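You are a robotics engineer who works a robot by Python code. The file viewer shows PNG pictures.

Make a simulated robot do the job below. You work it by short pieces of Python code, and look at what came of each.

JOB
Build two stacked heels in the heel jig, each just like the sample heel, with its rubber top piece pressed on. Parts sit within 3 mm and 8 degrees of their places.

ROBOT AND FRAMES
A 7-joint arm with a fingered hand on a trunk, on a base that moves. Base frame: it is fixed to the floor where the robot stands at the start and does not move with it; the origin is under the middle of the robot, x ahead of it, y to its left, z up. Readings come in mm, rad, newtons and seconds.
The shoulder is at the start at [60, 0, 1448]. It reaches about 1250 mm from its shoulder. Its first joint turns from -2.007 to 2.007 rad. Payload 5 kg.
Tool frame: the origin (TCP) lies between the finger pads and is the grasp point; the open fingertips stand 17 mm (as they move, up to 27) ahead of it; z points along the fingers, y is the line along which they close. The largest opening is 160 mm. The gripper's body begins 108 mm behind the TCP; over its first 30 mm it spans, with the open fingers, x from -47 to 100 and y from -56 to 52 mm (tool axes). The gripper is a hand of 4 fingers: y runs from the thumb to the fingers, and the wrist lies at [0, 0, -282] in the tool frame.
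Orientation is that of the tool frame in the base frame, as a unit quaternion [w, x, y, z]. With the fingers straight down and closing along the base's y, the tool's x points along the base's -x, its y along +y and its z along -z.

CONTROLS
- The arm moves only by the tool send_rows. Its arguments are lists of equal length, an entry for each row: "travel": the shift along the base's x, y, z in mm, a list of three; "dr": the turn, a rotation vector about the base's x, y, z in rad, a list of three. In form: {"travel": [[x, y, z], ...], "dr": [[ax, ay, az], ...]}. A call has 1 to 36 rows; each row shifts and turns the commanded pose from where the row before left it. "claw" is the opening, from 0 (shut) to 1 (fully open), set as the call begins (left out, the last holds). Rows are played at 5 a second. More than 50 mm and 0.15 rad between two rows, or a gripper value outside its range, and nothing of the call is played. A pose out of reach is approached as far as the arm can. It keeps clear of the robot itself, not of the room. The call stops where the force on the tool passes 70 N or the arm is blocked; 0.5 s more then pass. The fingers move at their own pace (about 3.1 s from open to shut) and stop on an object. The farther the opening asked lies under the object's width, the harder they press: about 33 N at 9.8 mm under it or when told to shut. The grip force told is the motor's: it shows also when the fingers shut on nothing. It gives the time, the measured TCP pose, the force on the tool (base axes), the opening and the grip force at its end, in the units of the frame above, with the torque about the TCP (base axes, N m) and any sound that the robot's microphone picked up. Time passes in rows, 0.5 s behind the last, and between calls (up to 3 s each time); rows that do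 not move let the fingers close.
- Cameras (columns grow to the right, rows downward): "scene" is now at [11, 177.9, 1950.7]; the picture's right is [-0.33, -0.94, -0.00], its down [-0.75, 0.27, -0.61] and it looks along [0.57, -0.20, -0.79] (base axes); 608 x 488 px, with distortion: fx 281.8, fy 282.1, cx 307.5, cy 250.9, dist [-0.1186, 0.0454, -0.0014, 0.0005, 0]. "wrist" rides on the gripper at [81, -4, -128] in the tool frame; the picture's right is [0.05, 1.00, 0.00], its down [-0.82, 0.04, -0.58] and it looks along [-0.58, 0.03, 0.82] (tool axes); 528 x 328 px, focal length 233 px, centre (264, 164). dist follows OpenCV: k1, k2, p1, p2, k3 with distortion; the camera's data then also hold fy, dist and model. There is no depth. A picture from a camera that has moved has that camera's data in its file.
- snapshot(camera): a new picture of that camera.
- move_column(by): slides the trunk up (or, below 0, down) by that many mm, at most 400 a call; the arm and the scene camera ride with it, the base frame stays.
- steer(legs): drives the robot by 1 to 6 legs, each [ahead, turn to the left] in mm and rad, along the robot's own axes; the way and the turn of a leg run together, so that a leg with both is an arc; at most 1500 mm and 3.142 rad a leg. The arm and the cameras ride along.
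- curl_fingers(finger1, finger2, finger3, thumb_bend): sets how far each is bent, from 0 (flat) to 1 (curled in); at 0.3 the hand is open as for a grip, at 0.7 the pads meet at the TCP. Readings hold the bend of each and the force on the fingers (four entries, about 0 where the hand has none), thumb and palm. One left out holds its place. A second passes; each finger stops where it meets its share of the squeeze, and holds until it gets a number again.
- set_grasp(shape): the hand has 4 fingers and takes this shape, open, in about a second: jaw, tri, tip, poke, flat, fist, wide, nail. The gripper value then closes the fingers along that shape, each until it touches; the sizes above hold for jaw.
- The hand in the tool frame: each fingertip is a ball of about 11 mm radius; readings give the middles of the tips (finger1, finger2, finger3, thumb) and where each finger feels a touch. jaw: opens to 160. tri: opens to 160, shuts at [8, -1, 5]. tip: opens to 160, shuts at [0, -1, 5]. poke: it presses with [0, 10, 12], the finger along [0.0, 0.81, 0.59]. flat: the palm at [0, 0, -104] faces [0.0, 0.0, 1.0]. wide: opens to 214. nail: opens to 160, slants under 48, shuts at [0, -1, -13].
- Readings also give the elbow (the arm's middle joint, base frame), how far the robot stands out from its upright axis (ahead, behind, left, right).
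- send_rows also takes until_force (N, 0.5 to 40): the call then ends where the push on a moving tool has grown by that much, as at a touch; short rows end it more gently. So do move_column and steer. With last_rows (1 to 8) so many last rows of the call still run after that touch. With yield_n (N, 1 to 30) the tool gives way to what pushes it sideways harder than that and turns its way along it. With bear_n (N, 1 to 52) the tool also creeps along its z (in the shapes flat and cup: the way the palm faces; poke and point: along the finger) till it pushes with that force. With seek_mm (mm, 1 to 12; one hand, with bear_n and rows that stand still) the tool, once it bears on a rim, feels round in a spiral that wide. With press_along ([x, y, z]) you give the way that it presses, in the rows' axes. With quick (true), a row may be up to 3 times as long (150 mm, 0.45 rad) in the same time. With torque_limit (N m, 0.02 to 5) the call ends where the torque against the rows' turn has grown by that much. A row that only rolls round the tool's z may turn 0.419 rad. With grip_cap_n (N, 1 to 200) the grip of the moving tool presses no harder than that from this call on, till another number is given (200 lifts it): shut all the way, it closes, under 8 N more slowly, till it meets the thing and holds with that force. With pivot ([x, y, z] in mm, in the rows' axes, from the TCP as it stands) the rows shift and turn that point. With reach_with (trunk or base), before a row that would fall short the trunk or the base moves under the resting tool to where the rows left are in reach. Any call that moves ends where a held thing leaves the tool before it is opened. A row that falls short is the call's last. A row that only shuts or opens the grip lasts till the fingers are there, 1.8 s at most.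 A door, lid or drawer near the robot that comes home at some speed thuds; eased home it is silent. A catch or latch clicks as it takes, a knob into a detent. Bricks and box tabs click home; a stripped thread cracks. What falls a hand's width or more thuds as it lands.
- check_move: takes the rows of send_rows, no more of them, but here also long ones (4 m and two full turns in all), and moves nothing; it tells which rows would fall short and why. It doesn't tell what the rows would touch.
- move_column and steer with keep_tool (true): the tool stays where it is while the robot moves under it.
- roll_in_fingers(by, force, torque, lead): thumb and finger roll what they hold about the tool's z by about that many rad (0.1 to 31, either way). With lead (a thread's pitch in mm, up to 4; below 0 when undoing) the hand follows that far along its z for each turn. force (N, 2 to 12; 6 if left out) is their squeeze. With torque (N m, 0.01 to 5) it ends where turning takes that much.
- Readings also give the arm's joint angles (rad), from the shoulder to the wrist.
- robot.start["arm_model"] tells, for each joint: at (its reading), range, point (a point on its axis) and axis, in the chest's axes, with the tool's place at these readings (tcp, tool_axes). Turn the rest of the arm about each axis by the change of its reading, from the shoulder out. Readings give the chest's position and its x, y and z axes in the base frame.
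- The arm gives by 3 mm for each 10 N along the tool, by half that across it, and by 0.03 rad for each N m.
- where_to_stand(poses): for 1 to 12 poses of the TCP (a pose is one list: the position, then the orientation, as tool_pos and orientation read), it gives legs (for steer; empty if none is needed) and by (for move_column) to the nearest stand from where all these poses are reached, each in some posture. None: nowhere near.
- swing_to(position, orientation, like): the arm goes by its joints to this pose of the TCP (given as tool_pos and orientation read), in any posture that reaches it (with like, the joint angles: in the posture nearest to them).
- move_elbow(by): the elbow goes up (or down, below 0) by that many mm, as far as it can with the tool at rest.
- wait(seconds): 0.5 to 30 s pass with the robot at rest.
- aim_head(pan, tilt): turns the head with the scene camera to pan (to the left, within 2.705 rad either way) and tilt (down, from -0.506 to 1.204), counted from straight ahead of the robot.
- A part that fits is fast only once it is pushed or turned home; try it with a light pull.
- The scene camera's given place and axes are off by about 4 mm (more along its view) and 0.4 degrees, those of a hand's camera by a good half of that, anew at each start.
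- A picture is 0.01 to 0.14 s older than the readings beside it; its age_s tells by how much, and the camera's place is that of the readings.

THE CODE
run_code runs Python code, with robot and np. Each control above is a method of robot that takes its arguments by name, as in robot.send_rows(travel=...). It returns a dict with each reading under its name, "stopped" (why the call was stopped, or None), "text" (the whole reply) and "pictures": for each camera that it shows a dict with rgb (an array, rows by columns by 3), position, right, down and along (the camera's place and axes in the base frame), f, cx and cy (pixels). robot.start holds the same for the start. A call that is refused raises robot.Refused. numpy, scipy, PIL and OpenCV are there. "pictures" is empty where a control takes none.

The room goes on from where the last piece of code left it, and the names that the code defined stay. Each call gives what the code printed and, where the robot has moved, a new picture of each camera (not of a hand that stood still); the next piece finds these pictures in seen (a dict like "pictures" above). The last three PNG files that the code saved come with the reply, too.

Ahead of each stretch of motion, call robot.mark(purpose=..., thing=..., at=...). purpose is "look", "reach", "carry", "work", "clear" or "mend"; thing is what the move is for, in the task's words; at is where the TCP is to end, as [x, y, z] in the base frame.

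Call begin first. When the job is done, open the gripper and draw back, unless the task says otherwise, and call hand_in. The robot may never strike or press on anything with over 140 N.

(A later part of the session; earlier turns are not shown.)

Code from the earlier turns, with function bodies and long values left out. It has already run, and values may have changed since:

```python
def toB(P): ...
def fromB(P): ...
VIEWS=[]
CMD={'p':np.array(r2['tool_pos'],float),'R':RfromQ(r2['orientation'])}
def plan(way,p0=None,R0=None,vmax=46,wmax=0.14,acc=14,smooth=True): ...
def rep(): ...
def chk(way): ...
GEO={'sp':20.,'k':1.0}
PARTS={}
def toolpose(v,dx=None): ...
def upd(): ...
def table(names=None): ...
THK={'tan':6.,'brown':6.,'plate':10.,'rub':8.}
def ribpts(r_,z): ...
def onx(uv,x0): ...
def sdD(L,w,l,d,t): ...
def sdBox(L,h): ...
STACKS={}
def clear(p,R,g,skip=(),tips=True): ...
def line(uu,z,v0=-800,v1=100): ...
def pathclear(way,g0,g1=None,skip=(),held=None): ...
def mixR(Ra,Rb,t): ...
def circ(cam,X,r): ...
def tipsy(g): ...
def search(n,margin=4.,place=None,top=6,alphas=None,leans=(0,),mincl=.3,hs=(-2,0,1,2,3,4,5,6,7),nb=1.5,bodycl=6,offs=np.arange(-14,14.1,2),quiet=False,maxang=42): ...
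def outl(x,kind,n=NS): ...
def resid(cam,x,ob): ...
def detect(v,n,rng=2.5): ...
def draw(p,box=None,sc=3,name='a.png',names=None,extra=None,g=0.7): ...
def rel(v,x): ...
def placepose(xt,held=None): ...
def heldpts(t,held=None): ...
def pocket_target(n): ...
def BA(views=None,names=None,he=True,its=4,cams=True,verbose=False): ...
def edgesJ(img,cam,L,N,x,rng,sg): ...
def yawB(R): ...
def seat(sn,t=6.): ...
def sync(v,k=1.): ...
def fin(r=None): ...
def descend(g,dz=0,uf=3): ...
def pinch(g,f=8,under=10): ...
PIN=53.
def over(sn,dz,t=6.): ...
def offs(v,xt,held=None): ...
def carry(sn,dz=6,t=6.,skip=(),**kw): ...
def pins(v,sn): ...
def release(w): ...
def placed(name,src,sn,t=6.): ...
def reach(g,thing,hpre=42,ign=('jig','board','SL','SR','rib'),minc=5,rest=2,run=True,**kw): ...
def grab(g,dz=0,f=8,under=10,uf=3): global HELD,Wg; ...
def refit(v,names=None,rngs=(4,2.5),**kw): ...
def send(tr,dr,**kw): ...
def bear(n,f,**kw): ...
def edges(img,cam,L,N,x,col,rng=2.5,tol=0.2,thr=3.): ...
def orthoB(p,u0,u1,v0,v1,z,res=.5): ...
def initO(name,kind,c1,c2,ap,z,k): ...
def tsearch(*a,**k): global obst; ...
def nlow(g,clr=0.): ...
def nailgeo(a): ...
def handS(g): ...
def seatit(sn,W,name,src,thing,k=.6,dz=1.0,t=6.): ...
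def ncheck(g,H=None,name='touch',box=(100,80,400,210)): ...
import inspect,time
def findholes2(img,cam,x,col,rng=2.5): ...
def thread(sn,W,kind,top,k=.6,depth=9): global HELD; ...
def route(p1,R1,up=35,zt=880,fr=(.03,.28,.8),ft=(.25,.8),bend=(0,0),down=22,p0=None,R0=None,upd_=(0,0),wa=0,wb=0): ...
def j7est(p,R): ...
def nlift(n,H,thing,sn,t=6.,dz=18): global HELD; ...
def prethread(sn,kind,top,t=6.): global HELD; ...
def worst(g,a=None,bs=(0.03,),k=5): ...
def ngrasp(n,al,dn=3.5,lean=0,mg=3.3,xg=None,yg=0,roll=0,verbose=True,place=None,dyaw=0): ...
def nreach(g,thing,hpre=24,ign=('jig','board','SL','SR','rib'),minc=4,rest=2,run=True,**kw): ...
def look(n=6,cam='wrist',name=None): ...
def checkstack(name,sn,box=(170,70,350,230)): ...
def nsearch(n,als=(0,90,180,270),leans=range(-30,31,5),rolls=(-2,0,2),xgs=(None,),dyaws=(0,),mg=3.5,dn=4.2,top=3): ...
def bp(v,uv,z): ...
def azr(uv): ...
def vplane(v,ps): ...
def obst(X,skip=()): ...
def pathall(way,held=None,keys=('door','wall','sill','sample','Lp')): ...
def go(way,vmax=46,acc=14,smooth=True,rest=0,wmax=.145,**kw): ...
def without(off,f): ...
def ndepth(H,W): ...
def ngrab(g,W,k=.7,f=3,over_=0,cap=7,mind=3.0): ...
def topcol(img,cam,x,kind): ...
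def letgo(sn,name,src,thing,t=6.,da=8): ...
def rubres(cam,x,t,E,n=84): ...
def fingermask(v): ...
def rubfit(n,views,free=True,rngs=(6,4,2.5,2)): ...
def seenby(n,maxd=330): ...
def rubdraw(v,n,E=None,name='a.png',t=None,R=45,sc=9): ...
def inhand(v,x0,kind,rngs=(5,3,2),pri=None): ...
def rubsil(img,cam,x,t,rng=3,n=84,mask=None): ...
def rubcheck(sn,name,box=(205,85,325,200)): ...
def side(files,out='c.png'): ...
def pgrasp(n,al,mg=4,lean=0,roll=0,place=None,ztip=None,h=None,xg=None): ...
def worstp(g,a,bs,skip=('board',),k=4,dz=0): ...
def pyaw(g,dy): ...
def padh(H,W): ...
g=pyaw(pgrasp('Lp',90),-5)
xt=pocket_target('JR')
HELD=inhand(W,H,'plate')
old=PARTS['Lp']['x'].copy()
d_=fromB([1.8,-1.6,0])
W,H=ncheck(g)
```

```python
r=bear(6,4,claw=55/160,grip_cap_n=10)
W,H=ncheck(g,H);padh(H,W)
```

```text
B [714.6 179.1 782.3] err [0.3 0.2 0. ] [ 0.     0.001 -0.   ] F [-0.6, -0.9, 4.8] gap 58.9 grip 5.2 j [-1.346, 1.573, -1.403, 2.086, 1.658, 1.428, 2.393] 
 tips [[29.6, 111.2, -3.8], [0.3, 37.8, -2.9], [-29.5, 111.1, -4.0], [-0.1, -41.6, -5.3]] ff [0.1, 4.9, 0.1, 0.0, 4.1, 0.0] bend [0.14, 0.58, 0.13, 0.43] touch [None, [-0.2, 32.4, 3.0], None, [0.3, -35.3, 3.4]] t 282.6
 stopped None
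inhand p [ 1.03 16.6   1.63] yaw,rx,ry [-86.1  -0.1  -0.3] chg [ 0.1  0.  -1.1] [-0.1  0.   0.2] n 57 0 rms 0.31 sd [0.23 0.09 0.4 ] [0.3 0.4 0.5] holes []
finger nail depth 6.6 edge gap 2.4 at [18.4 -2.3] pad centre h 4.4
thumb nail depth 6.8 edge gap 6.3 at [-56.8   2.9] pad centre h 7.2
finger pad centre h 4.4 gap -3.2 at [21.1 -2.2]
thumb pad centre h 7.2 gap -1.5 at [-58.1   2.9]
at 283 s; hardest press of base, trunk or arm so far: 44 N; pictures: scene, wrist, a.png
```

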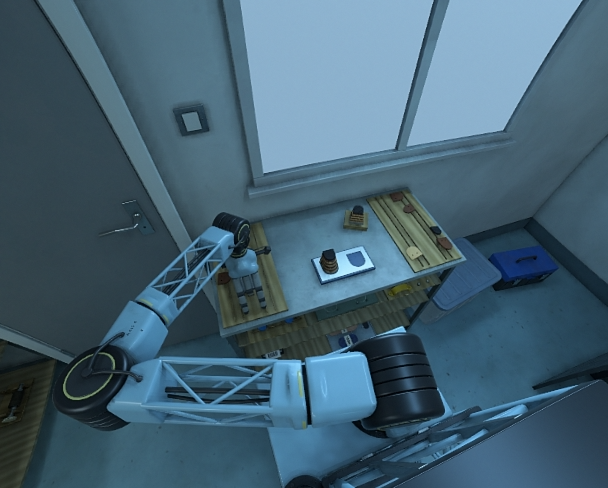

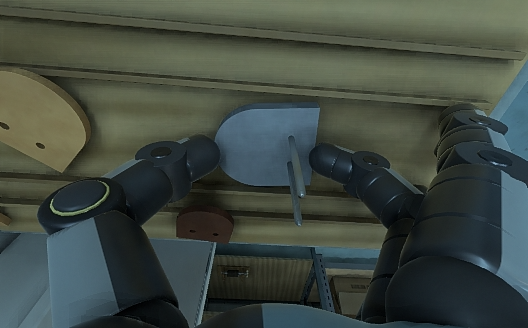

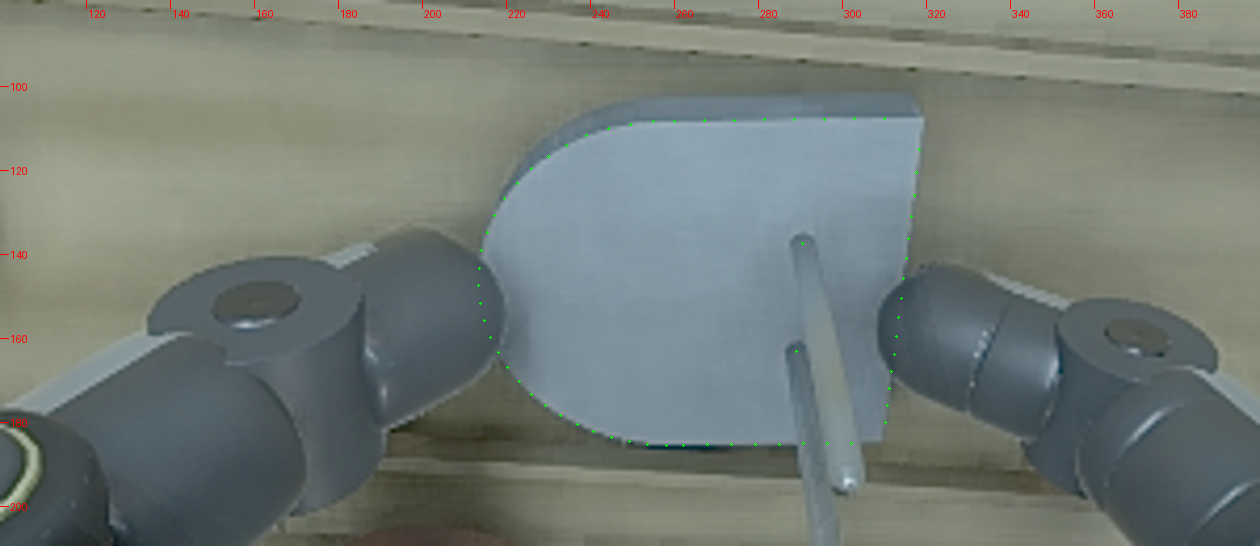

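```python
r=bear(7,4,claw=46/160,grip_cap_n=10)
W,H=ncheck(g,H);padh(H,W)
```

```text
B [714.5 179.2 782.6] err [0.2 0.2 0. ] [ 0.     0.001 -0.   ] F [-0.9, -0.5, 3.3] gap 58.9 grip 4.6 j [-1.346, 1.573, -1.403, 2.086, 1.658, 1.428, 2.393] 
 tips [[29.6, 111.2, -3.8], [0.3, 37.8, -2.9], [-29.5, 111.1, -4.0], [-0.1, -41.6, -5.3]] ff [0.0, 4.1, 0.0, 0.0, 3.2, 0.1] bend [0.14, 0.58, 0.13, 0.43] touch [None, [-0.2, 31.9, 3.5], None, [-0.4, -35.3, 2.9]] t 284.1
 stopped None
inhand p [ 1.06 16.57  2.01] yaw,rx,ry [-86.2   0.    0.2] chg [ 0.  -0.   0.4] [ 0.2  0.5 -0.1] n 57 0 rms 0.31 sd [0.23 0.09 0.4 ] [0.3 0.4 0.5] holes []
finger nail depth 6.1 edge gap 2.5 at [18.5 -2.3] pad centre h 5.0
thumb nail depth 6.9 edge gap 6.2 at [-56.7   2.7] pad centre h 7.1
finger pad centre h 5.0 gap -2.9 at [21.1 -2.2]
thumb pad centre h 7.1 gap -1.6 at [-58.1   2.7]
at 284 s; hardest press of base, trunk or arm so far: 44 N; pictures: scene, wrist, a.png
```

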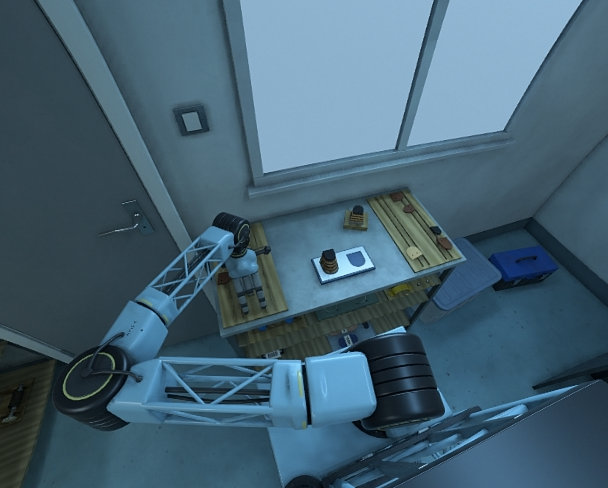

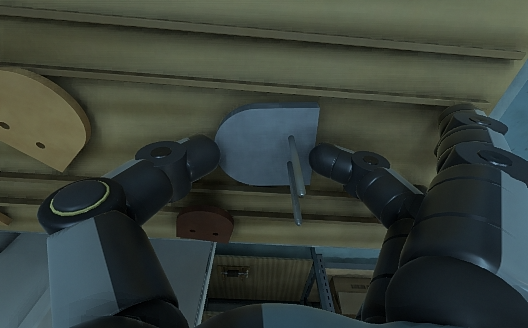

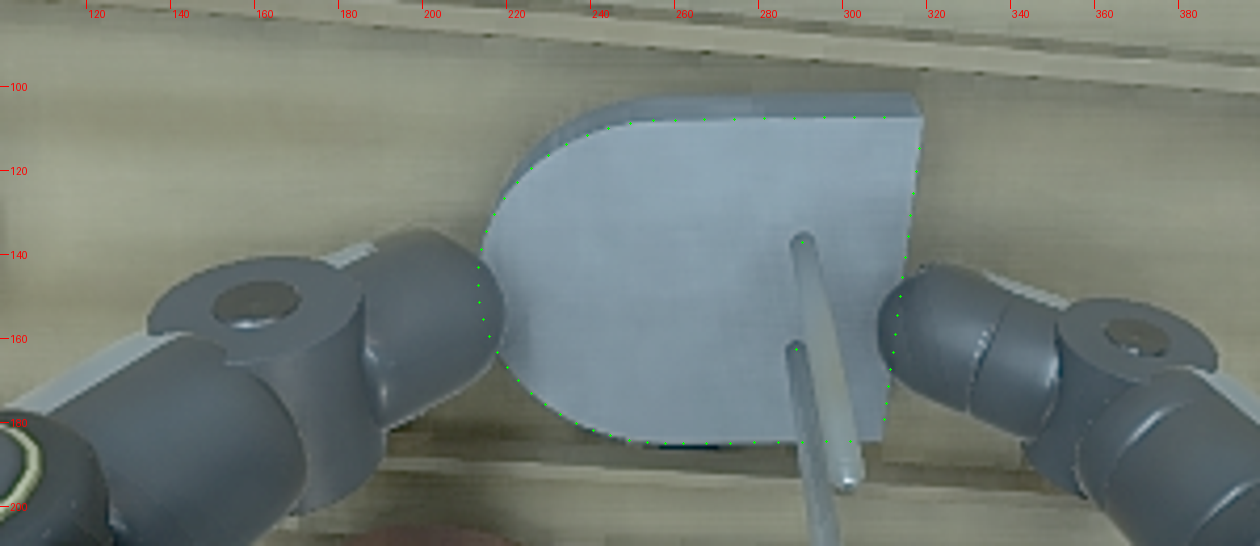

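```python
r=bear(8,1)
W,H=ncheck(g,H);padh(H,W)
```

```text
B [713.1 179.  784.1] err [-1.2  0.1  0. ] [ 0.     0.004 -0.003] F [-1.5, 1.0, 2.2] gap 55.9 grip 9.9 j [-1.347, 1.569, -1.405, 2.086, 1.651, 1.429, 2.396] 
 tips [[29.9, 101.5, 0.8], [0.1, 36.4, -5.1], [-30.4, 99.3, 3.0], [0.1, -38.5, -6.9]] ff [2.4, 7.1, 0.1, 0.0, 7.3, 0.0] bend [0.22, 0.6, 0.24, 0.44] touch [[36.5, 102.8, 7.9], [-5.9, 32.1, 5.9], None, [0.6, -35.7, 5.9]] t 286.2
 stopped None
inhand p [ 0.68 15.69  2.95] yaw,rx,ry [-86.7  -0.3  -0.3] chg [-0.4 -0.9  0.9] [-0.4 -0.5 -0.5] n 54 0 rms 0.5 sd [0.3  0.09 0.53] [0.5 0.4 0.7] holes []
finger nail depth 2.9 edge gap 1.1 at [17.1 -1.7] pad centre h 8.0
thumb nail depth 3.6 edge gap 0.0 at [-50.6   2.3] pad centre h 10.1
finger pad centre h 8.0 gap -0.8 at [20.7 -1.8]
thumb pad centre h 10.1 gap -1.3 at [-54.1   2.5]
at 286 s; hardest press of base, trunk or arm so far: 44 N; pictures: scene, wrist, a.png
```

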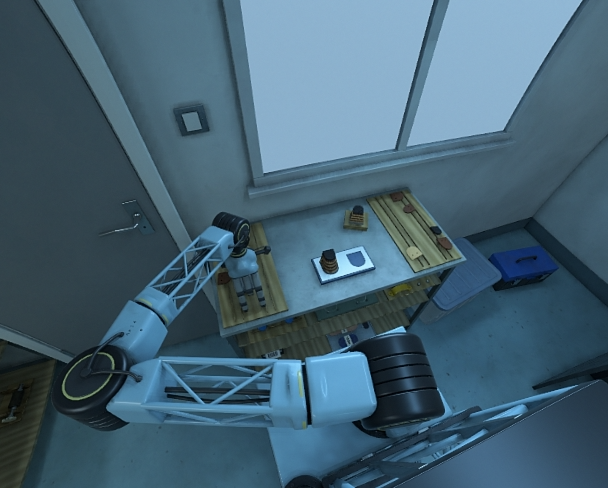

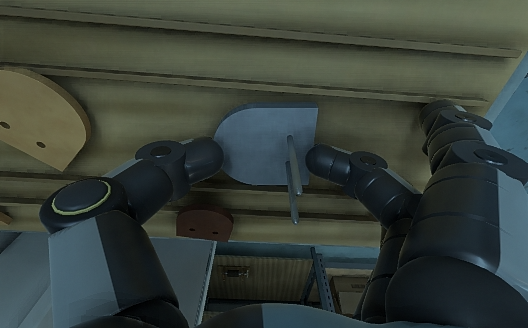

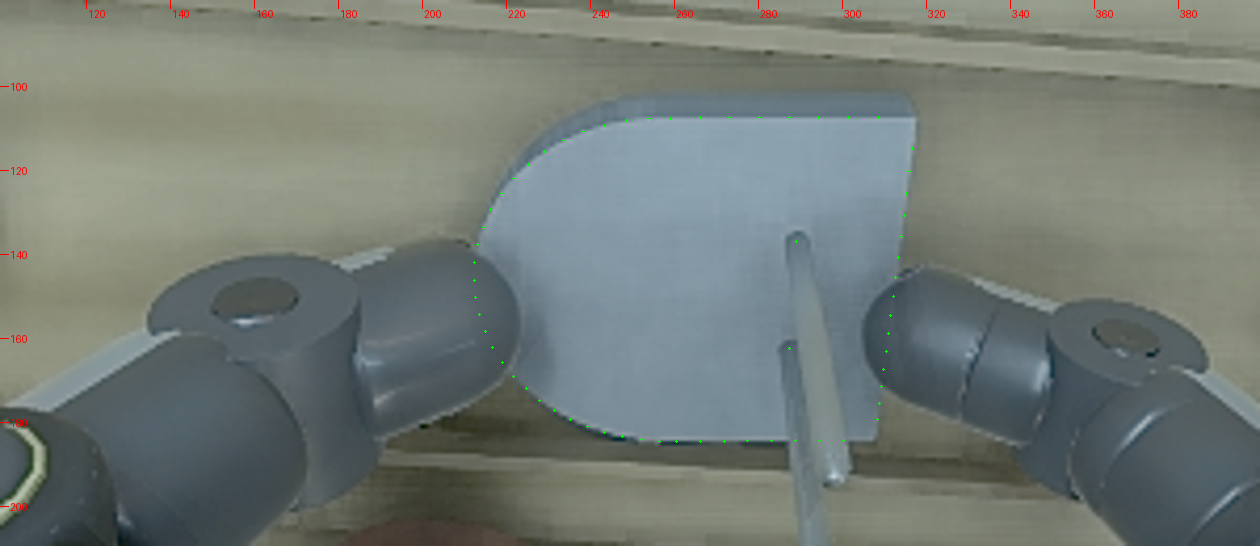

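```python
PARTS['Lp']['on']=False
robot.mark(purpose="carry",thing="second plate to the right pocket of the heel jig",at=placepose(xt,H)[0].tolist())
r=go([(CMD['p']+[0,0,14],CMD['R'])],vmax=4,acc=2,rest=3);fin();print(r.get('mean force'))
W=look(6,name='liftLp');upd();HELD=inhand(W,H,'plate');ndepth(HELD,W);padh(HELD,W)
draw(W,(100,80,400,230),4.2,'a.png',g=.5,extra=[W['held']],names=['Sr'])
```

```text
B [712.8 178.4 797.9] err [-1.5 -0.6 -0.2] [0.003 0.001 0.001] F [0.4, 0.0, -0.8] gap 55.8 grip 10.0 j [-1.346, 1.548, -1.421, 2.093, 1.632, 1.431, 2.386] 
 tips [[29.8, 96.3, 3.9], [0.1, 36.4, -5.1], [-29.8, 95.1, 4.0], [0.2, -39.3, -7.3]] ff [0.0, 7.2, 0.0, 0.0, 7.9, 0.1] bend [0.26, 0.6, 0.27, 0.44] touch [None, [-5.9, 32.7, 6.4], None, [-0.3, -35.2, 6.0]] t 288.0
[-0.31, 0.1, -0.46]
inhand p [ 0.65 15.86  2.9 ] yaw,rx,ry [-87.   -0.7   0.1] chg [-0.   0.2 -0.1] [-0.4  0.4 -0.3] n 52 0 rms 0.25 sd [0.31 0.1  0.55] [0.5 0.4 0.7] holes []
finger nail depth 2.8 edge gap 0.9 at [16.9 -1.5] pad centre h 8.0
thumb nail depth 3.6 edge gap 0.9 at [-51.5   2.1] pad centre h 10.1
finger pad centre h 8.0 gap -0.8 at [20.5 -1.7]
thumb pad centre h 10.1 gap -0.9 at [-55.1   2.4]
at 288 s; hardest press of base, trunk or arm so far: 44 N; pictures: scene, wrist, a.png
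```

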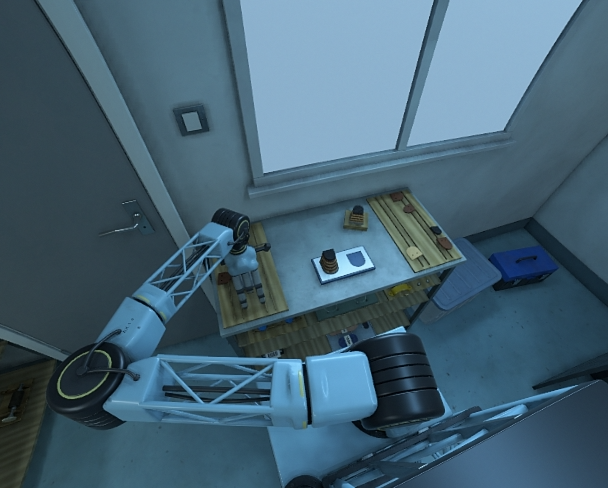

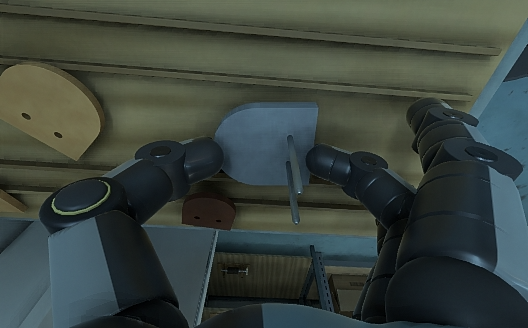

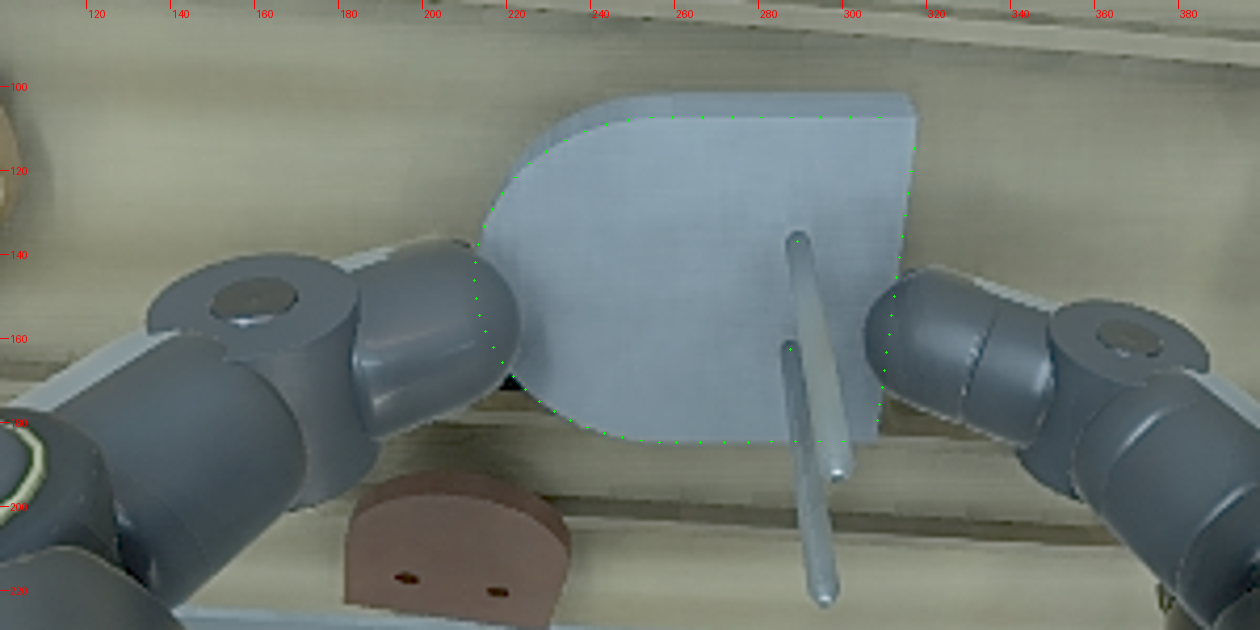

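```python
THK['plate']=10.4
xt=pocket_target('JR');xt[2]=STACKS['SL'][0][2]
pp,pRr=placepose(xt+[0,0,4.5+9,0])
way=route(pp,pRr,up=45,zt=884,wa=1,fr=(.04,.35,.88),ft=(.3,.82),bend=(35,0),down=40)
print(pathclear(way,61,held=heldpts(10.4)));pathall(way,keys=('door','sample','SL','sill'));chk(way);print(len(plan(way,vmax=34,acc=9,wmax=.13)[0]))
```

```text
roll 3.51 (j5+j7 now 4.02) -> -0.35 turn 175 res [-1. -0. -0.]
[('rib', (7.8, 0.0)), ('jig', (9.0, 1.0)), ('board', (13.7, 0.0)), ('SL', (25.9, 0.88))]
{'door': (171.8, 0.1), 'sample': (35.6, 0.99), 'SL': (28.5, 0.48), 'sill': (112.8, 0.81)}
every row is in reach
fingertips at the last pose, as now bent (base frame): [[802.0, -7.0, 797.0], [748.0, -48.0, 805.0], [811.0, -67.0, 796.0], [674.0, -61.0, 808.0]]
29
at 288 s; hardest press of base, trunk or arm so far: 44 N; pictures: scene, wrist
```

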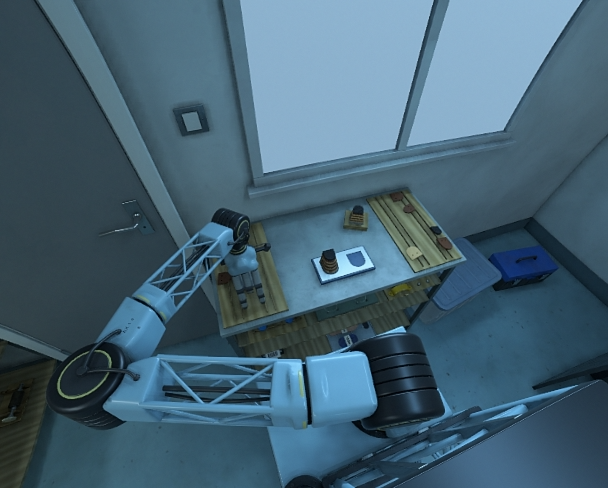

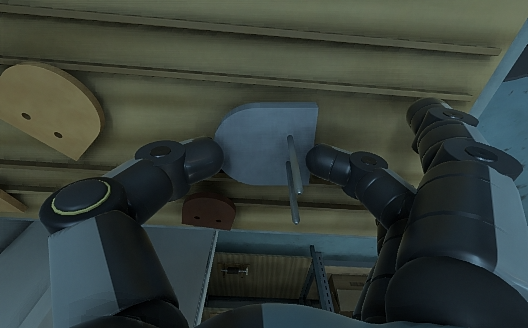

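```python
r=go(way,vmax=34,acc=9,wmax=.13,rest=2);fin()
W=look(8,name='plateover');upd();HELD=inhand(W,HELD,'plate',rngs=(3,2),pri=[1.5,1.5,.8,.04,.05,.04]);refit(W,names=['J','JR'],rngs=(4,2));xt=pocket_target('JR');xt[2]=STACKS['SL'][0][2];offs(W,xt);sync(W,0)
draw(W,(120,20,400,250),4.2,'a.png',g=.6,extra=[W['held']],names=['J','JR']);table(['J','JR','JL'])
```

```text
B [ 675.6 -236.9  799.9] err [ 0.9 -0.7 -1.2] [-0.001  0.003 -0.008] F [0.4, 0.6, -0.4] gap 55.8 grip 10.4 j [-0.56, 1.454, -1.349, 2.157, 1.595, 1.333, -1.504] 
 tips [[29.8, 96.3, 3.9], [0.1, 36.4, -5.1], [-29.8, 95.1, 4.0], [0.2, -39.3, -7.3]] ff [0.1, 7.1, 0.0, 0.0, 7.2, 0.0] bend [0.26, 0.6, 0.27, 0.44] touch [None, [-6.4, 31.7, 5.9], None, [2.8, -34.5, 6.3]] t 294.3
inhand p [ 0.59 15.94  2.84] yaw,rx,ry [-86.9  -1.8  -0.3] chg [-0.1  0.1 -0.1] [-1.1 -0.4  0. ] n 46 0 rms 0.32 sd [0.23 0.12 0.4 ] [0.3 0.5 0.5] holes []
{'J': (24, 0, 0.13), 'JR': (20, 0, 0.26)} HE [ 1.5057 -1.4638 -1.6509  0.0004  0.002   0.0012 -0.1375]
part vs target [-0.8  -0.91 12.48] rot(part axes) [-1.09 -0.21 -0.39]
true-cmd [-0.85 -0.73 -1.02] [-0.001   0.0037 -0.0073]
J    [ 676.2 -181.4  778.9] yaw -1.7 tilt rx,ry [0.  0.1] wld [207.8 103.7   0. ] sd [0.18 0.16] [0. 0.]
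JR   [ 691.6 -236.8  778.8] yaw -1.6 tilt rx,ry [-0. -0.] wld [61.8 68.8 16. ] sd [0.18 0.07] [0. 0.]
JL   [ 694.7 -127.1  778.9] yaw -1.7 tilt rx,ry [-0.  0.] wld [61.8 68.8 16. ] sd [0.19 0.07] [0.1 0.1]
at 294 s; hardest press of base, trunk or arm so far: 44 N; pictures: scene, wrist, a.png
```

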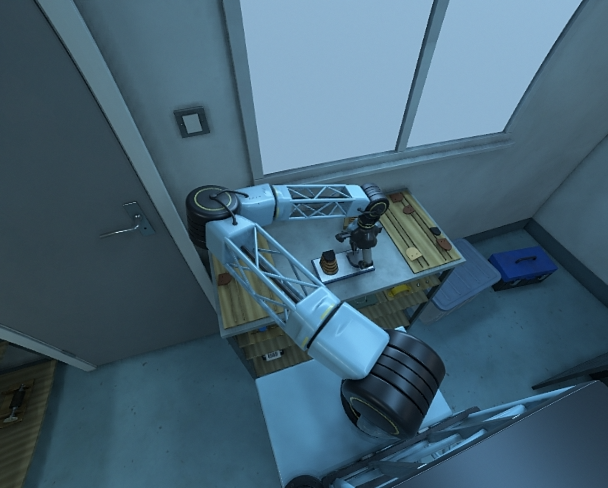

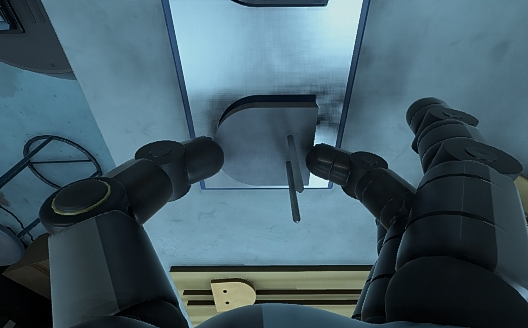

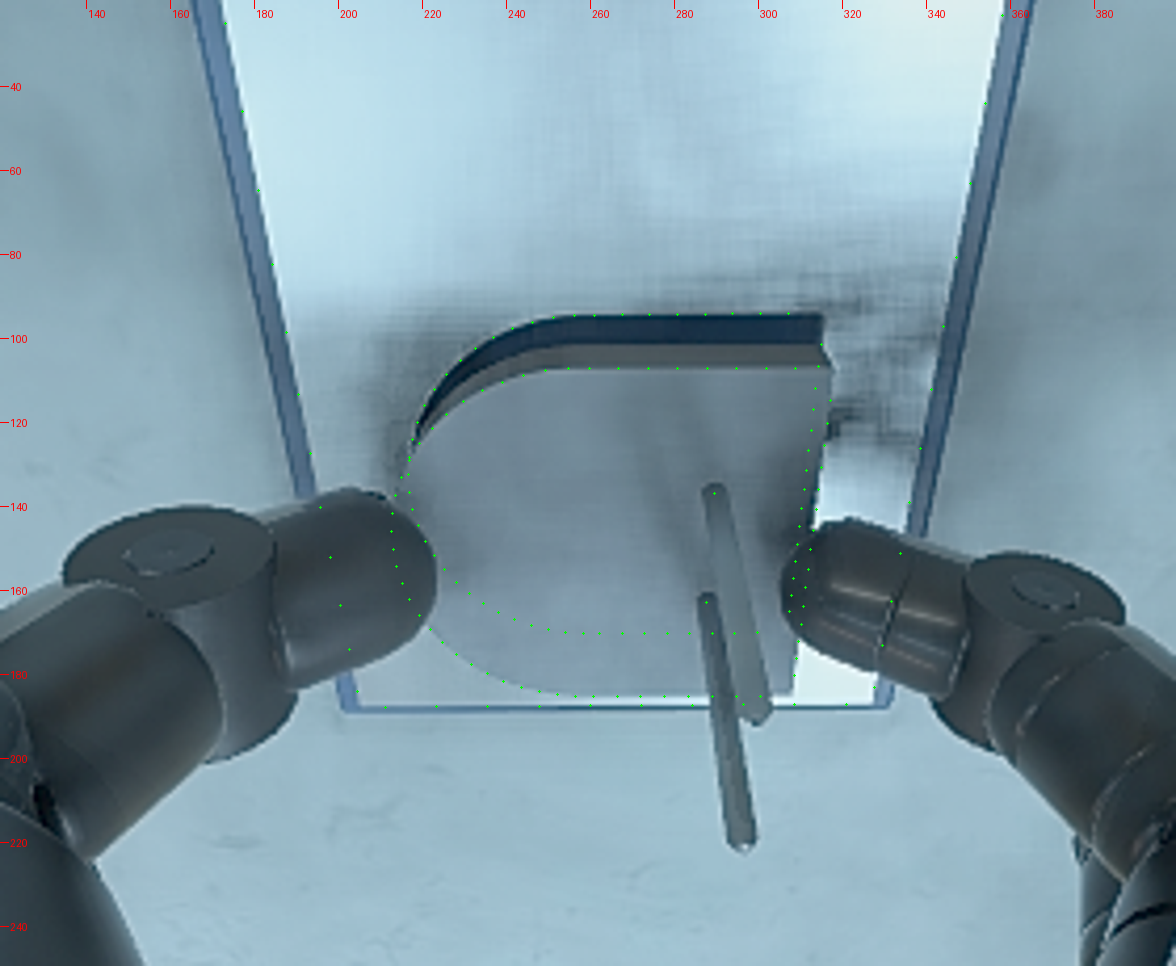

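```python
sync(W,.7)
p1,pRr=placepose(xt+[0,0,6.5,0]);p2,_=placepose(xt+[0,0,-1.5,0]);a_=p1-CMD['p'];rv=(pRr*CMD['R'].inv()).as_rotvec()
r=send([a_/3]*3+[(p2-p1)/5]*5,[rv/3]*3+[[0,0,0]]*5,until_force=3);rep();fin()
W=look(8,name='platein');upd();H2=inhand(W,HELD,'plate',rngs=(3,2),pri=[1.5,1.5,.8,.04,.05,.04]);refit(W,names=['J','JR'],rngs=(3,2));offs(W,xt);offs(W,xt,H2);sync(W,0)
draw(W,(190,80,350,230),6.5,'a.png',g=.6,extra=[W['held']],names=['J','JR'])
```

```text
true-cmd [-0.85 -0.73 -1.02] [-0.001   0.0037 -0.0073]
STOPPED stopped in row 8: the force on the tool changed by as much as was asked; the commanded pose now lies on the row's line, as far along as the tool got
B [ 674.1 -236.6  787.6] err [-0.5 -0.4  0. ] [ 0.002 -0.004  0.002] F [-0.4, -1.2, 0.9] gap 55.8 grip 10.0 j [-0.545, 1.456, -1.323, 2.149, 1.607, 1.33, -1.518] 
 tips [[30.0, 94.8, 5.5], [0.1, 36.4, -5.1], [-29.8, 95.1, 4.0], [0.2, -39.3, -7.3]] ff [0.0, 7.1, 0.0, 0.0, 7.4, 0.0] bend [0.27, 0.6, 0.27, 0.44] touch [None, [-5.7, 32.9, 5.5], None, [1.6, -34.2, 5.8]] t 296.6
inhand p [ 0.58 16.4   2.62] yaw,rx,ry [-87.   -1.8  -0.1] chg [-0.   0.5 -0.2] [ 0.   0.2 -0. ] n 49 0 rms 0.98 sd [0.3  0.2  0.55] [0.5 0.5 0.6] holes []
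{'J': (28, 0, 0.15)} HE [ 1.5042 -1.4637 -1.6509  0.0004  0.002   0.0012 -0.1388]
part vs target [-0.77  0.35  0.1 ] rot(part axes) [ 0.05 -0.17  0.12]
part vs target [-0.31  0.3   0.32] rot(part axes) [0.06 0.02 0.1 ]
true-cmd [-0.78  0.31  0.12] [ 0.0015 -0.0027  0.0021]
at 297 s; hardest press of base, trunk or arm so far: 44 N; pictures: scene, wrist, a.png
```

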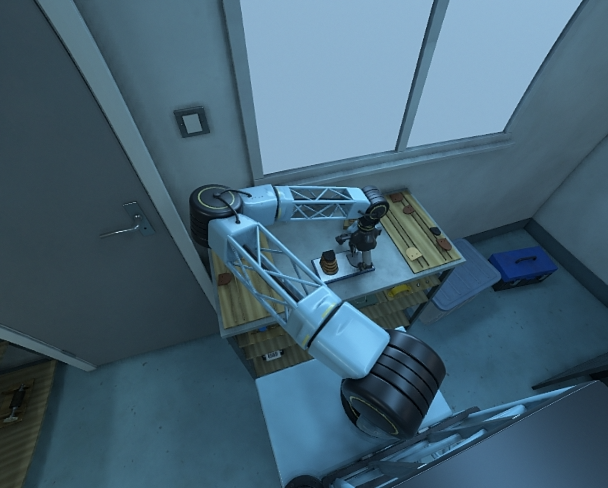

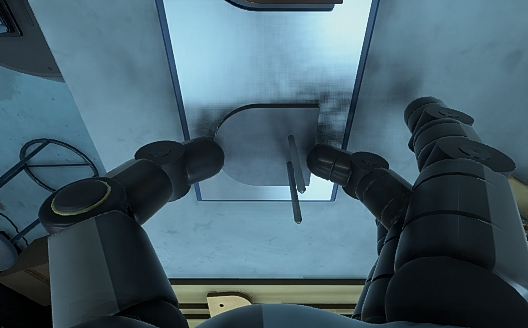

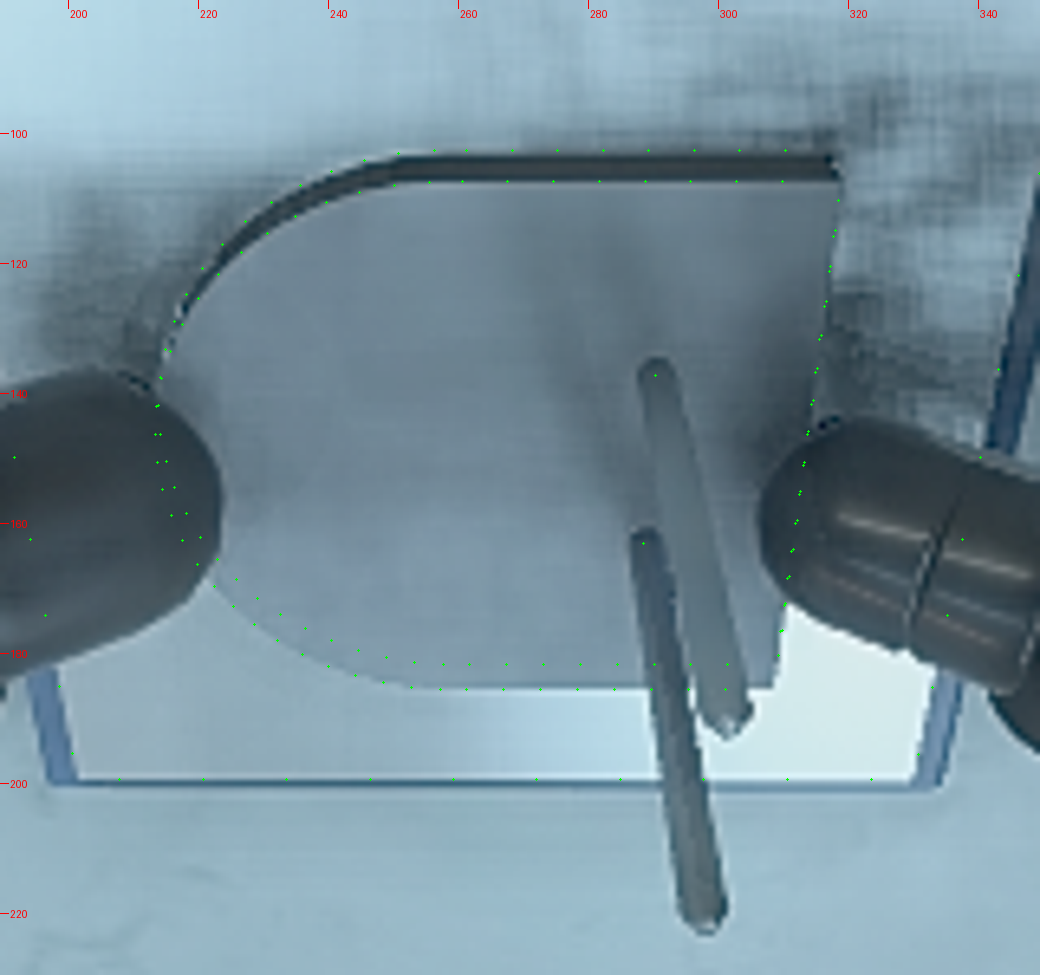

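```python
robot.mark(purpose="clear",thing="second plate in the right pocket",at=(CMD['p']+[0,0,70]).tolist())
p_,R_=toolpose(W);xp=np.r_[p_+R_.apply(H2[0]),xt[3],0,0,59.7,66.7,16]
r=send([[0,0,2.5],[0,0,3.]],np.zeros((2,3)),claw=62/160);rep();fin()
W=look(10,name='relPR');PARTS['PR']=dict(kind='plate',x=xp,on=True,pri={2:(784.75,.3),4:(0,.004),5:(0,.004),6:(59.7,.1),7:(66.7,.1),8:(16,.01)})
refit(W,names=['J','JR','PR'],rngs=(3,2));table(['PR','JR']);sync(W,0)
STACKS['SR']=[PARTS['PR']['x'].copy(),0.]
draw(W,(190,80,350,230),6.5,'a.png',g=.6,extra=[pins(W,'SR')],names=['J','PR']);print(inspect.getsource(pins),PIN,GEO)
```

```text
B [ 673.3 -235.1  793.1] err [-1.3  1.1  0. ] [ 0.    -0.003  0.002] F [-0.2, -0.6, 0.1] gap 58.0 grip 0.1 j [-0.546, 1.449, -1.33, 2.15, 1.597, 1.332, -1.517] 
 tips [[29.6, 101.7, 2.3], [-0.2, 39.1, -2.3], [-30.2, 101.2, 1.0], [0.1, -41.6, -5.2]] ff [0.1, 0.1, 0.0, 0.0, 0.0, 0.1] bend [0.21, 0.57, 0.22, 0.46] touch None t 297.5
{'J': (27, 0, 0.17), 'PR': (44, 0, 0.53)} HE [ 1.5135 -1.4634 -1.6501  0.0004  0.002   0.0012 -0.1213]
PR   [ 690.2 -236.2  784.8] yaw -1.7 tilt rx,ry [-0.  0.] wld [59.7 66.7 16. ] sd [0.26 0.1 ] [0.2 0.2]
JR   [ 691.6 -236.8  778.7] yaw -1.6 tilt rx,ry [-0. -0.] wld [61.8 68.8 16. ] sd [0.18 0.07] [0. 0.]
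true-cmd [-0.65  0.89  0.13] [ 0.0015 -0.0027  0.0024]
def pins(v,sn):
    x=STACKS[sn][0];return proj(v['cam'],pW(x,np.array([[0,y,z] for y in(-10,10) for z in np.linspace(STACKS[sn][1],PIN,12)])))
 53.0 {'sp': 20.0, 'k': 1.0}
at 297 s; hardest press of base, trunk or arm so far: 44 N; pictures: scene, wrist, a.png
```

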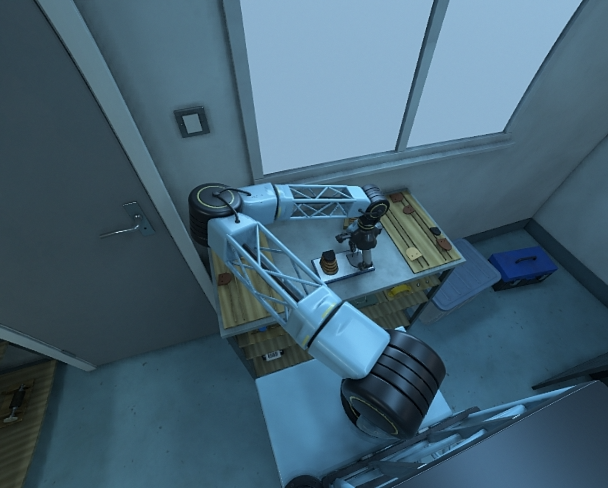

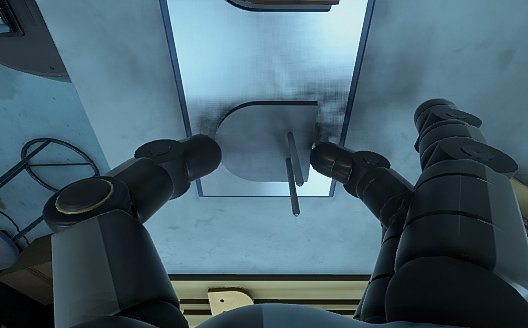

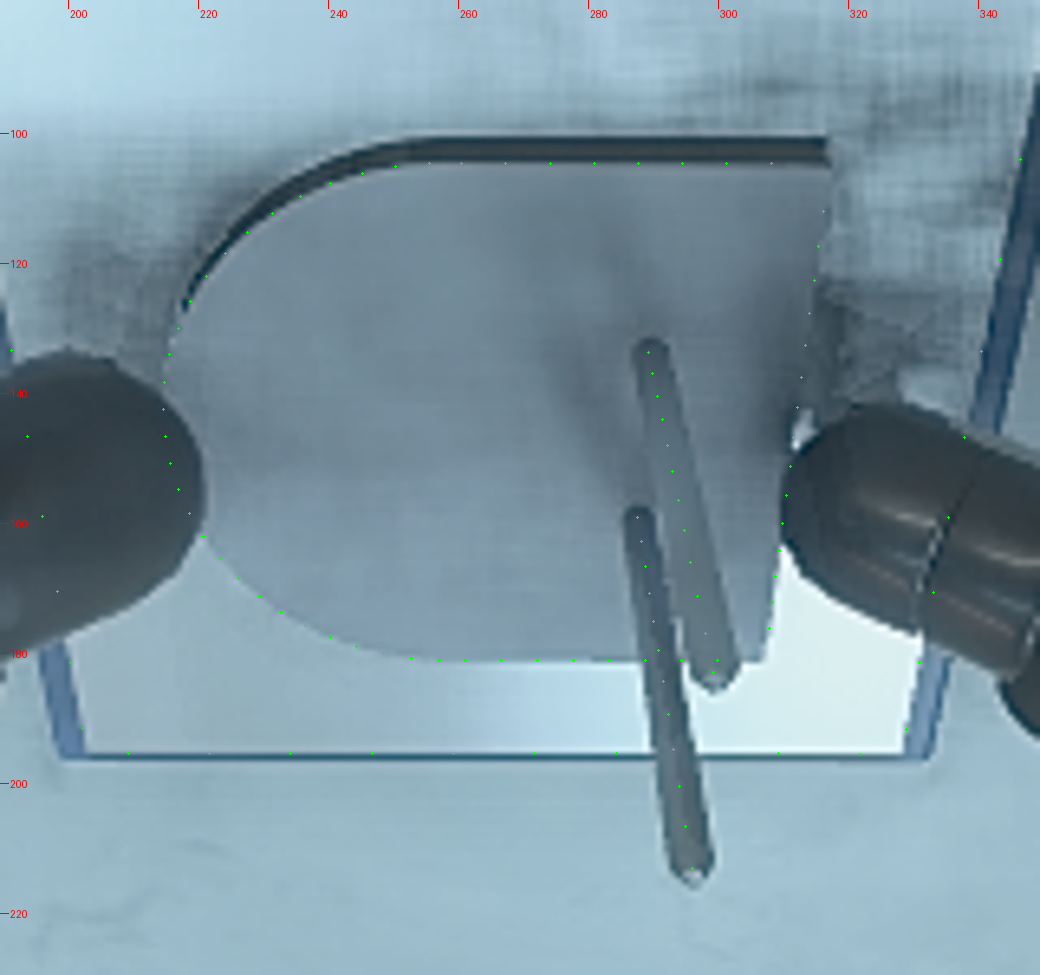

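```python
PARTS['PR']['on']=False;STACKS['SR'][0][4:6]=0
table(['LtC'])
nsearch('LtC',top=2,als=(90,270),leans=range(-15,16,5),dn=3.5,mg=3)
g=ngrasp('LtC',270,dn=3.5,mg=3,lean=-5,place=seat('SR'));worst(g,k=6);worst(g,g['gap'],bs=(.03,.1,.22),k=6)
```

```text
LtC  [870.5 175.5 778.8] yaw 43.4 tilt rx,ry [-4.   3.9] wld [57.9 64.2 16. ] sd [0.31 0.09] [0.1 0.1]
LtC (-6.5, 90, 15, 2, None, 0, {'nails': (-1.5, 'board'), 'hand': (-6.4, 'board'), 'idle': (-20.7, 'board')}, (-2.9, 'LtA'), -0.51, 12)
LtC (-6.57, 90, 10, 2, None, 0, {'nails': (-1.1, 'board'), 'hand': (-5.6, 'LtA'), 'idle': (-18.2, 'board')}, (-5.6, 'LtA'), -0.49, 8)
LtC (0.08, 270, 5, 0, None, 0, {'nails': (-0.7, 'board'), 'hand': (-0.3, 'rib'), 'idle': (-5.2, 'rib')}, (21.6, 'LtA'), 2.72, 10)
LtC (-0.11, 270, 0, 0, None, 0, {'nails': (-1.0, 'rib'), 'hand': (-0.2, 'rib'), 'idle': (-3.8, 'rib')}, (20.8, 'LtA'), 2.69, 6)
LtC al 270 lean -5 open 55.7 shut 52.7 B [858.9 164.2 778.5] j7 2.66 {'nails': (-1.0, 'rib'), 'hand': (-0.3, 'rib'), 'idle': (-2.0, 'rib'), 'place': (0.2, 'SR'), 'j7place': 2.7}
    (-1.0, 'rib', 2, [5.0, 36.0, 5.0, 1.0], [836.0, 136.0, 776.0])
    (-0.3, 'rib', 6, [0.0, 38.0, -5.0, 10.0], [831.0, 138.0, 787.0])
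    (0.0, 'board', 1, [0.0, -36.0, 5.0, 1.0], [884.0, 188.0, 771.0])
    (0.1, 'board', 4, [6.0, -37.0, 5.0, 1.0], [890.0, 184.0, 771.0])
    (0.3, 'board', 5, [-6.0, -37.0, 5.0, 1.0], [881.0, 194.0, 771.0])
    (2.0, 'rib', 0, [0.0, 35.0, 5.0, 1.0], [833.0, 140.0, 776.0])
    (-2.0, 'rib', 29, [-30.0, 101.0, 4.0, 10.0], [765.0, 117.0, 783.0])
    (1.3, 'rib', 2, [5.0, 33.0, 2.0, 1.0], [838.0, 138.0, 779.0])
    (1.5, 'board', 28, [30.0, 101.0, 4.0, 10.0], [806.0, 73.0, 782.0])
    (2.3, 'rib', 6, [0.0, 37.0, -8.0, 10.0], [833.0, 139.0, 789.0])
    (2.6, 'board', 29, [-30.0, 101.0, 4.0, 10.0], [765.0, 117.0, 783.0])
    (3.5, 'board', 1, [0.0, -32.0, 2.0, 1.0], [882.0, 186.0, 774.0])
at 297 s; hardest press of base, trunk or arm so far: 44 N; pictures: none, as the robot has not moved
```

```python
g=ngrasp('LtC',270,dn=3.5,mg=3.3,lean=2,place=seat('SR'))
W=nreach(g,'first lift (largest tan) on the left tray',up=72,hpre=26,zt=892,fr=(.02,.3,.85),minc=8)
```

```text
LtC al 270 lean 2 open 56.0 shut 52.7 B [858.7 164.3 778.5] j7 2.70 {'nails': (-1.0, 'rib'), 'hand': (-0.5, 'rib'), 'idle': (-4.4, 'rib'), 'place': (0.2, 'SR'), 'j7place': 2.76}
roll -0.36 (j5+j7 now 0.08) -> 2.7 turn -132 res [ 5. -4. -0.]
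[('SR', (2.4, 0.0)), ('jig', (5.9, 0.0)), ('LtC', (16.6, 1.0)), ('rib', (22.5, 1.0))] 21
every row is in reach
B [857.8 163.5 804.4] err [-0.9 -0.9 -0.1] [-0.005  0.003  0.002] F [0.9, 0.2, 0.2] gap 56.2 grip 0.0 j [-1.14, 1.611, -1.471, 1.705, 1.52, 1.398, 1.817] 
 tips [[30.2, 125.1, -14.8], [-0.6, 37.6, -6.9], [-30.5, 123.4, -13.0], [-0.6, -41.0, -7.6]] ff [0.0, 0.0, 0.0, 0.0, 0.0, 0.0] bend [0.02, 0.59, 0.02, 0.42] touch None t 302.3
{'LtA': (84, 2, 0.35), 'LtB': (44, 1, 0.62), 'LtC': (84, 2, 0.69), 'Lb2': (84, 2, 0.6)} HE [ 1.5442 -1.4609 -1.6506  0.0005  0.002   0.0012 -0.0762]
LtC  [870.5 175.4 778.8] yaw 43.4 tilt rx,ry [-4.   3.9] wld [57.8 64.2 16. ] sd [0.28 0.07] [0.1 0.1]
moved [-0.  -0.1  0.1]
true-cmd [-1.3   0.49  0.3 ] [-0.0043  0.0027  0.0008]
at 302 s; hardest press of base, trunk or arm so far: 44 N; pictures: scene, wrist, a.png
```

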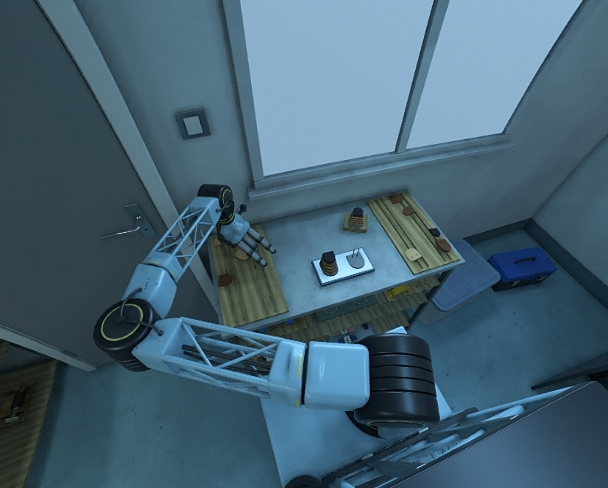

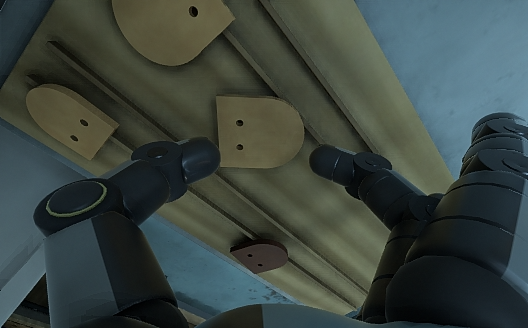

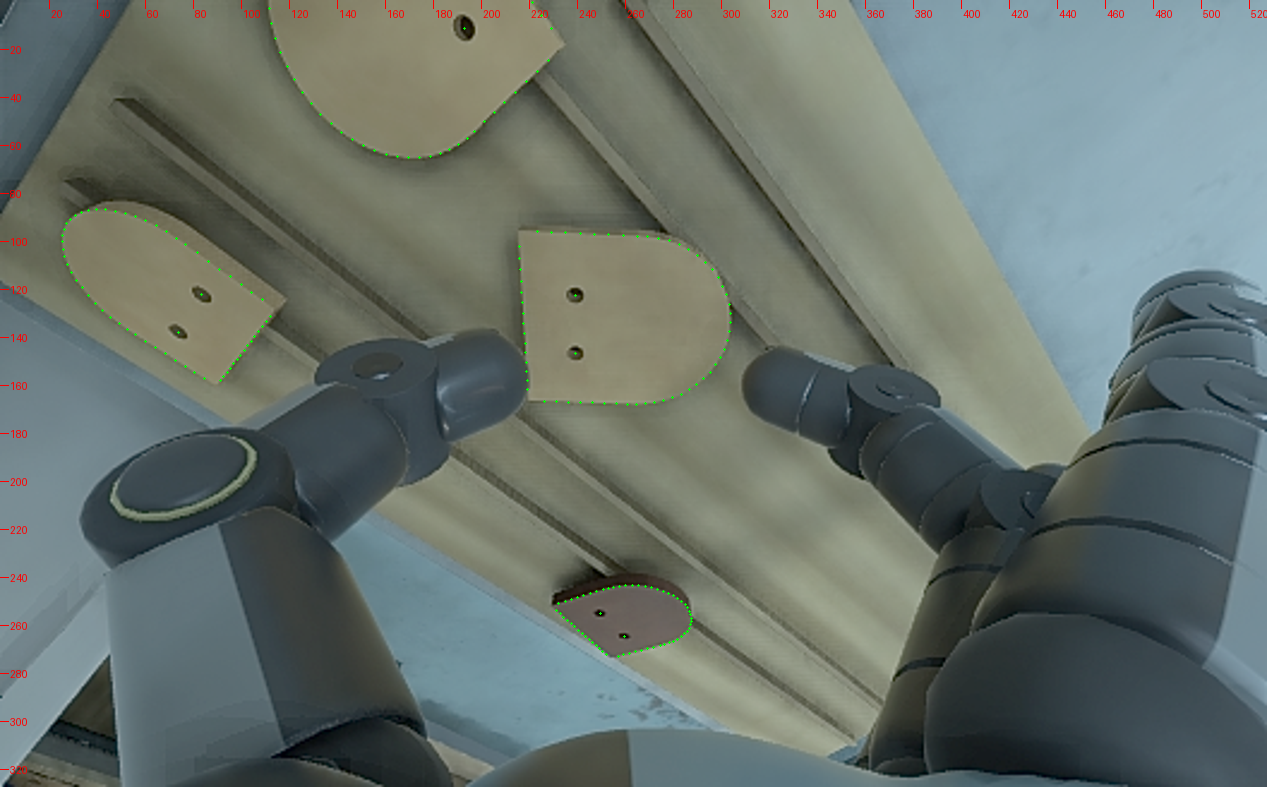

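```python
g=ngrasp('LtC',270,dn=3.5,mg=3.3,lean=2,place=seat('SR'))
sync(W,.65);r=go([(g['p']-[0,0,1.5],g['R'])],vmax=4.5,acc=3,until_force=2);fin()
W,H=ncheck(g);padh(H,W)
```

```text
LtC al 270 lean 2 open 56.0 shut 52.6 B [858.6 164.3 778.6] j7 2.70 {'nails': (-1.0, 'rib'), 'hand': (-0.4, 'rib'), 'idle': (-4.5, 'rib'), 'place': (0.2, 'SR'), 'j7place': 2.76}
true-cmd [-1.3   0.49  0.3 ] [-0.0043  0.0027  0.0008]
STOPPED stopped in row 7: the force on the tool changed by as much as was asked; the commanded pose now lies on the row's line, as far along as the tool got
B [858.  164.8 779.6] err [-0.6  0.5 -0. ] [-0.004  0.003  0.002] F [-0.3, -0.1, 1.8] gap 56.2 grip 0.1 j [-1.134, 1.63, -1.443, 1.693, 1.541, 1.372, 1.824] 
 tips [[30.2, 125.1, -14.8], [0.1, 38.8, -6.4], [-30.5, 123.4, -13.0], [-0.6, -41.0, -7.6]] ff [0.1, 0.9, 0.0, 0.0, 0.6, 0.0] bend [0.02, 0.58, 0.02, 0.42] touch [None, [0.1, 31.8, 1.0], None, [-0.4, -32.6, 0.2]] t 304.4
inhand p [  0.25 -15.71  -0.69] yaw,rx,ry [90.   1.6 -0.6] chg [-0.4  0.4 -0.2] [-0.4  0.2  0.2] n 62 2 rms 0.37 sd [0.19 0.06 0.33] [0.3 0.3 0.4] holes [[240.89, 164.41, 2.51], [240.74, 137.97, 2.53]]
finger nail depth 4.7 edge gap 2.9 at [-51.1   0.1] pad centre h 6.2
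thumb nail depth 7.0 edge gap 5.9 at [21.9  0.1] pad centre h 6.6
finger pad centre h 6.2 gap -1.2 at [-54.4   0.3]
thumb pad centre h 6.6 gap -0.5 at [25.4  1. ]
at 304 s; hardest press of base, trunk or arm so far: 44 N; pictures: scene, wrist, a.png
```

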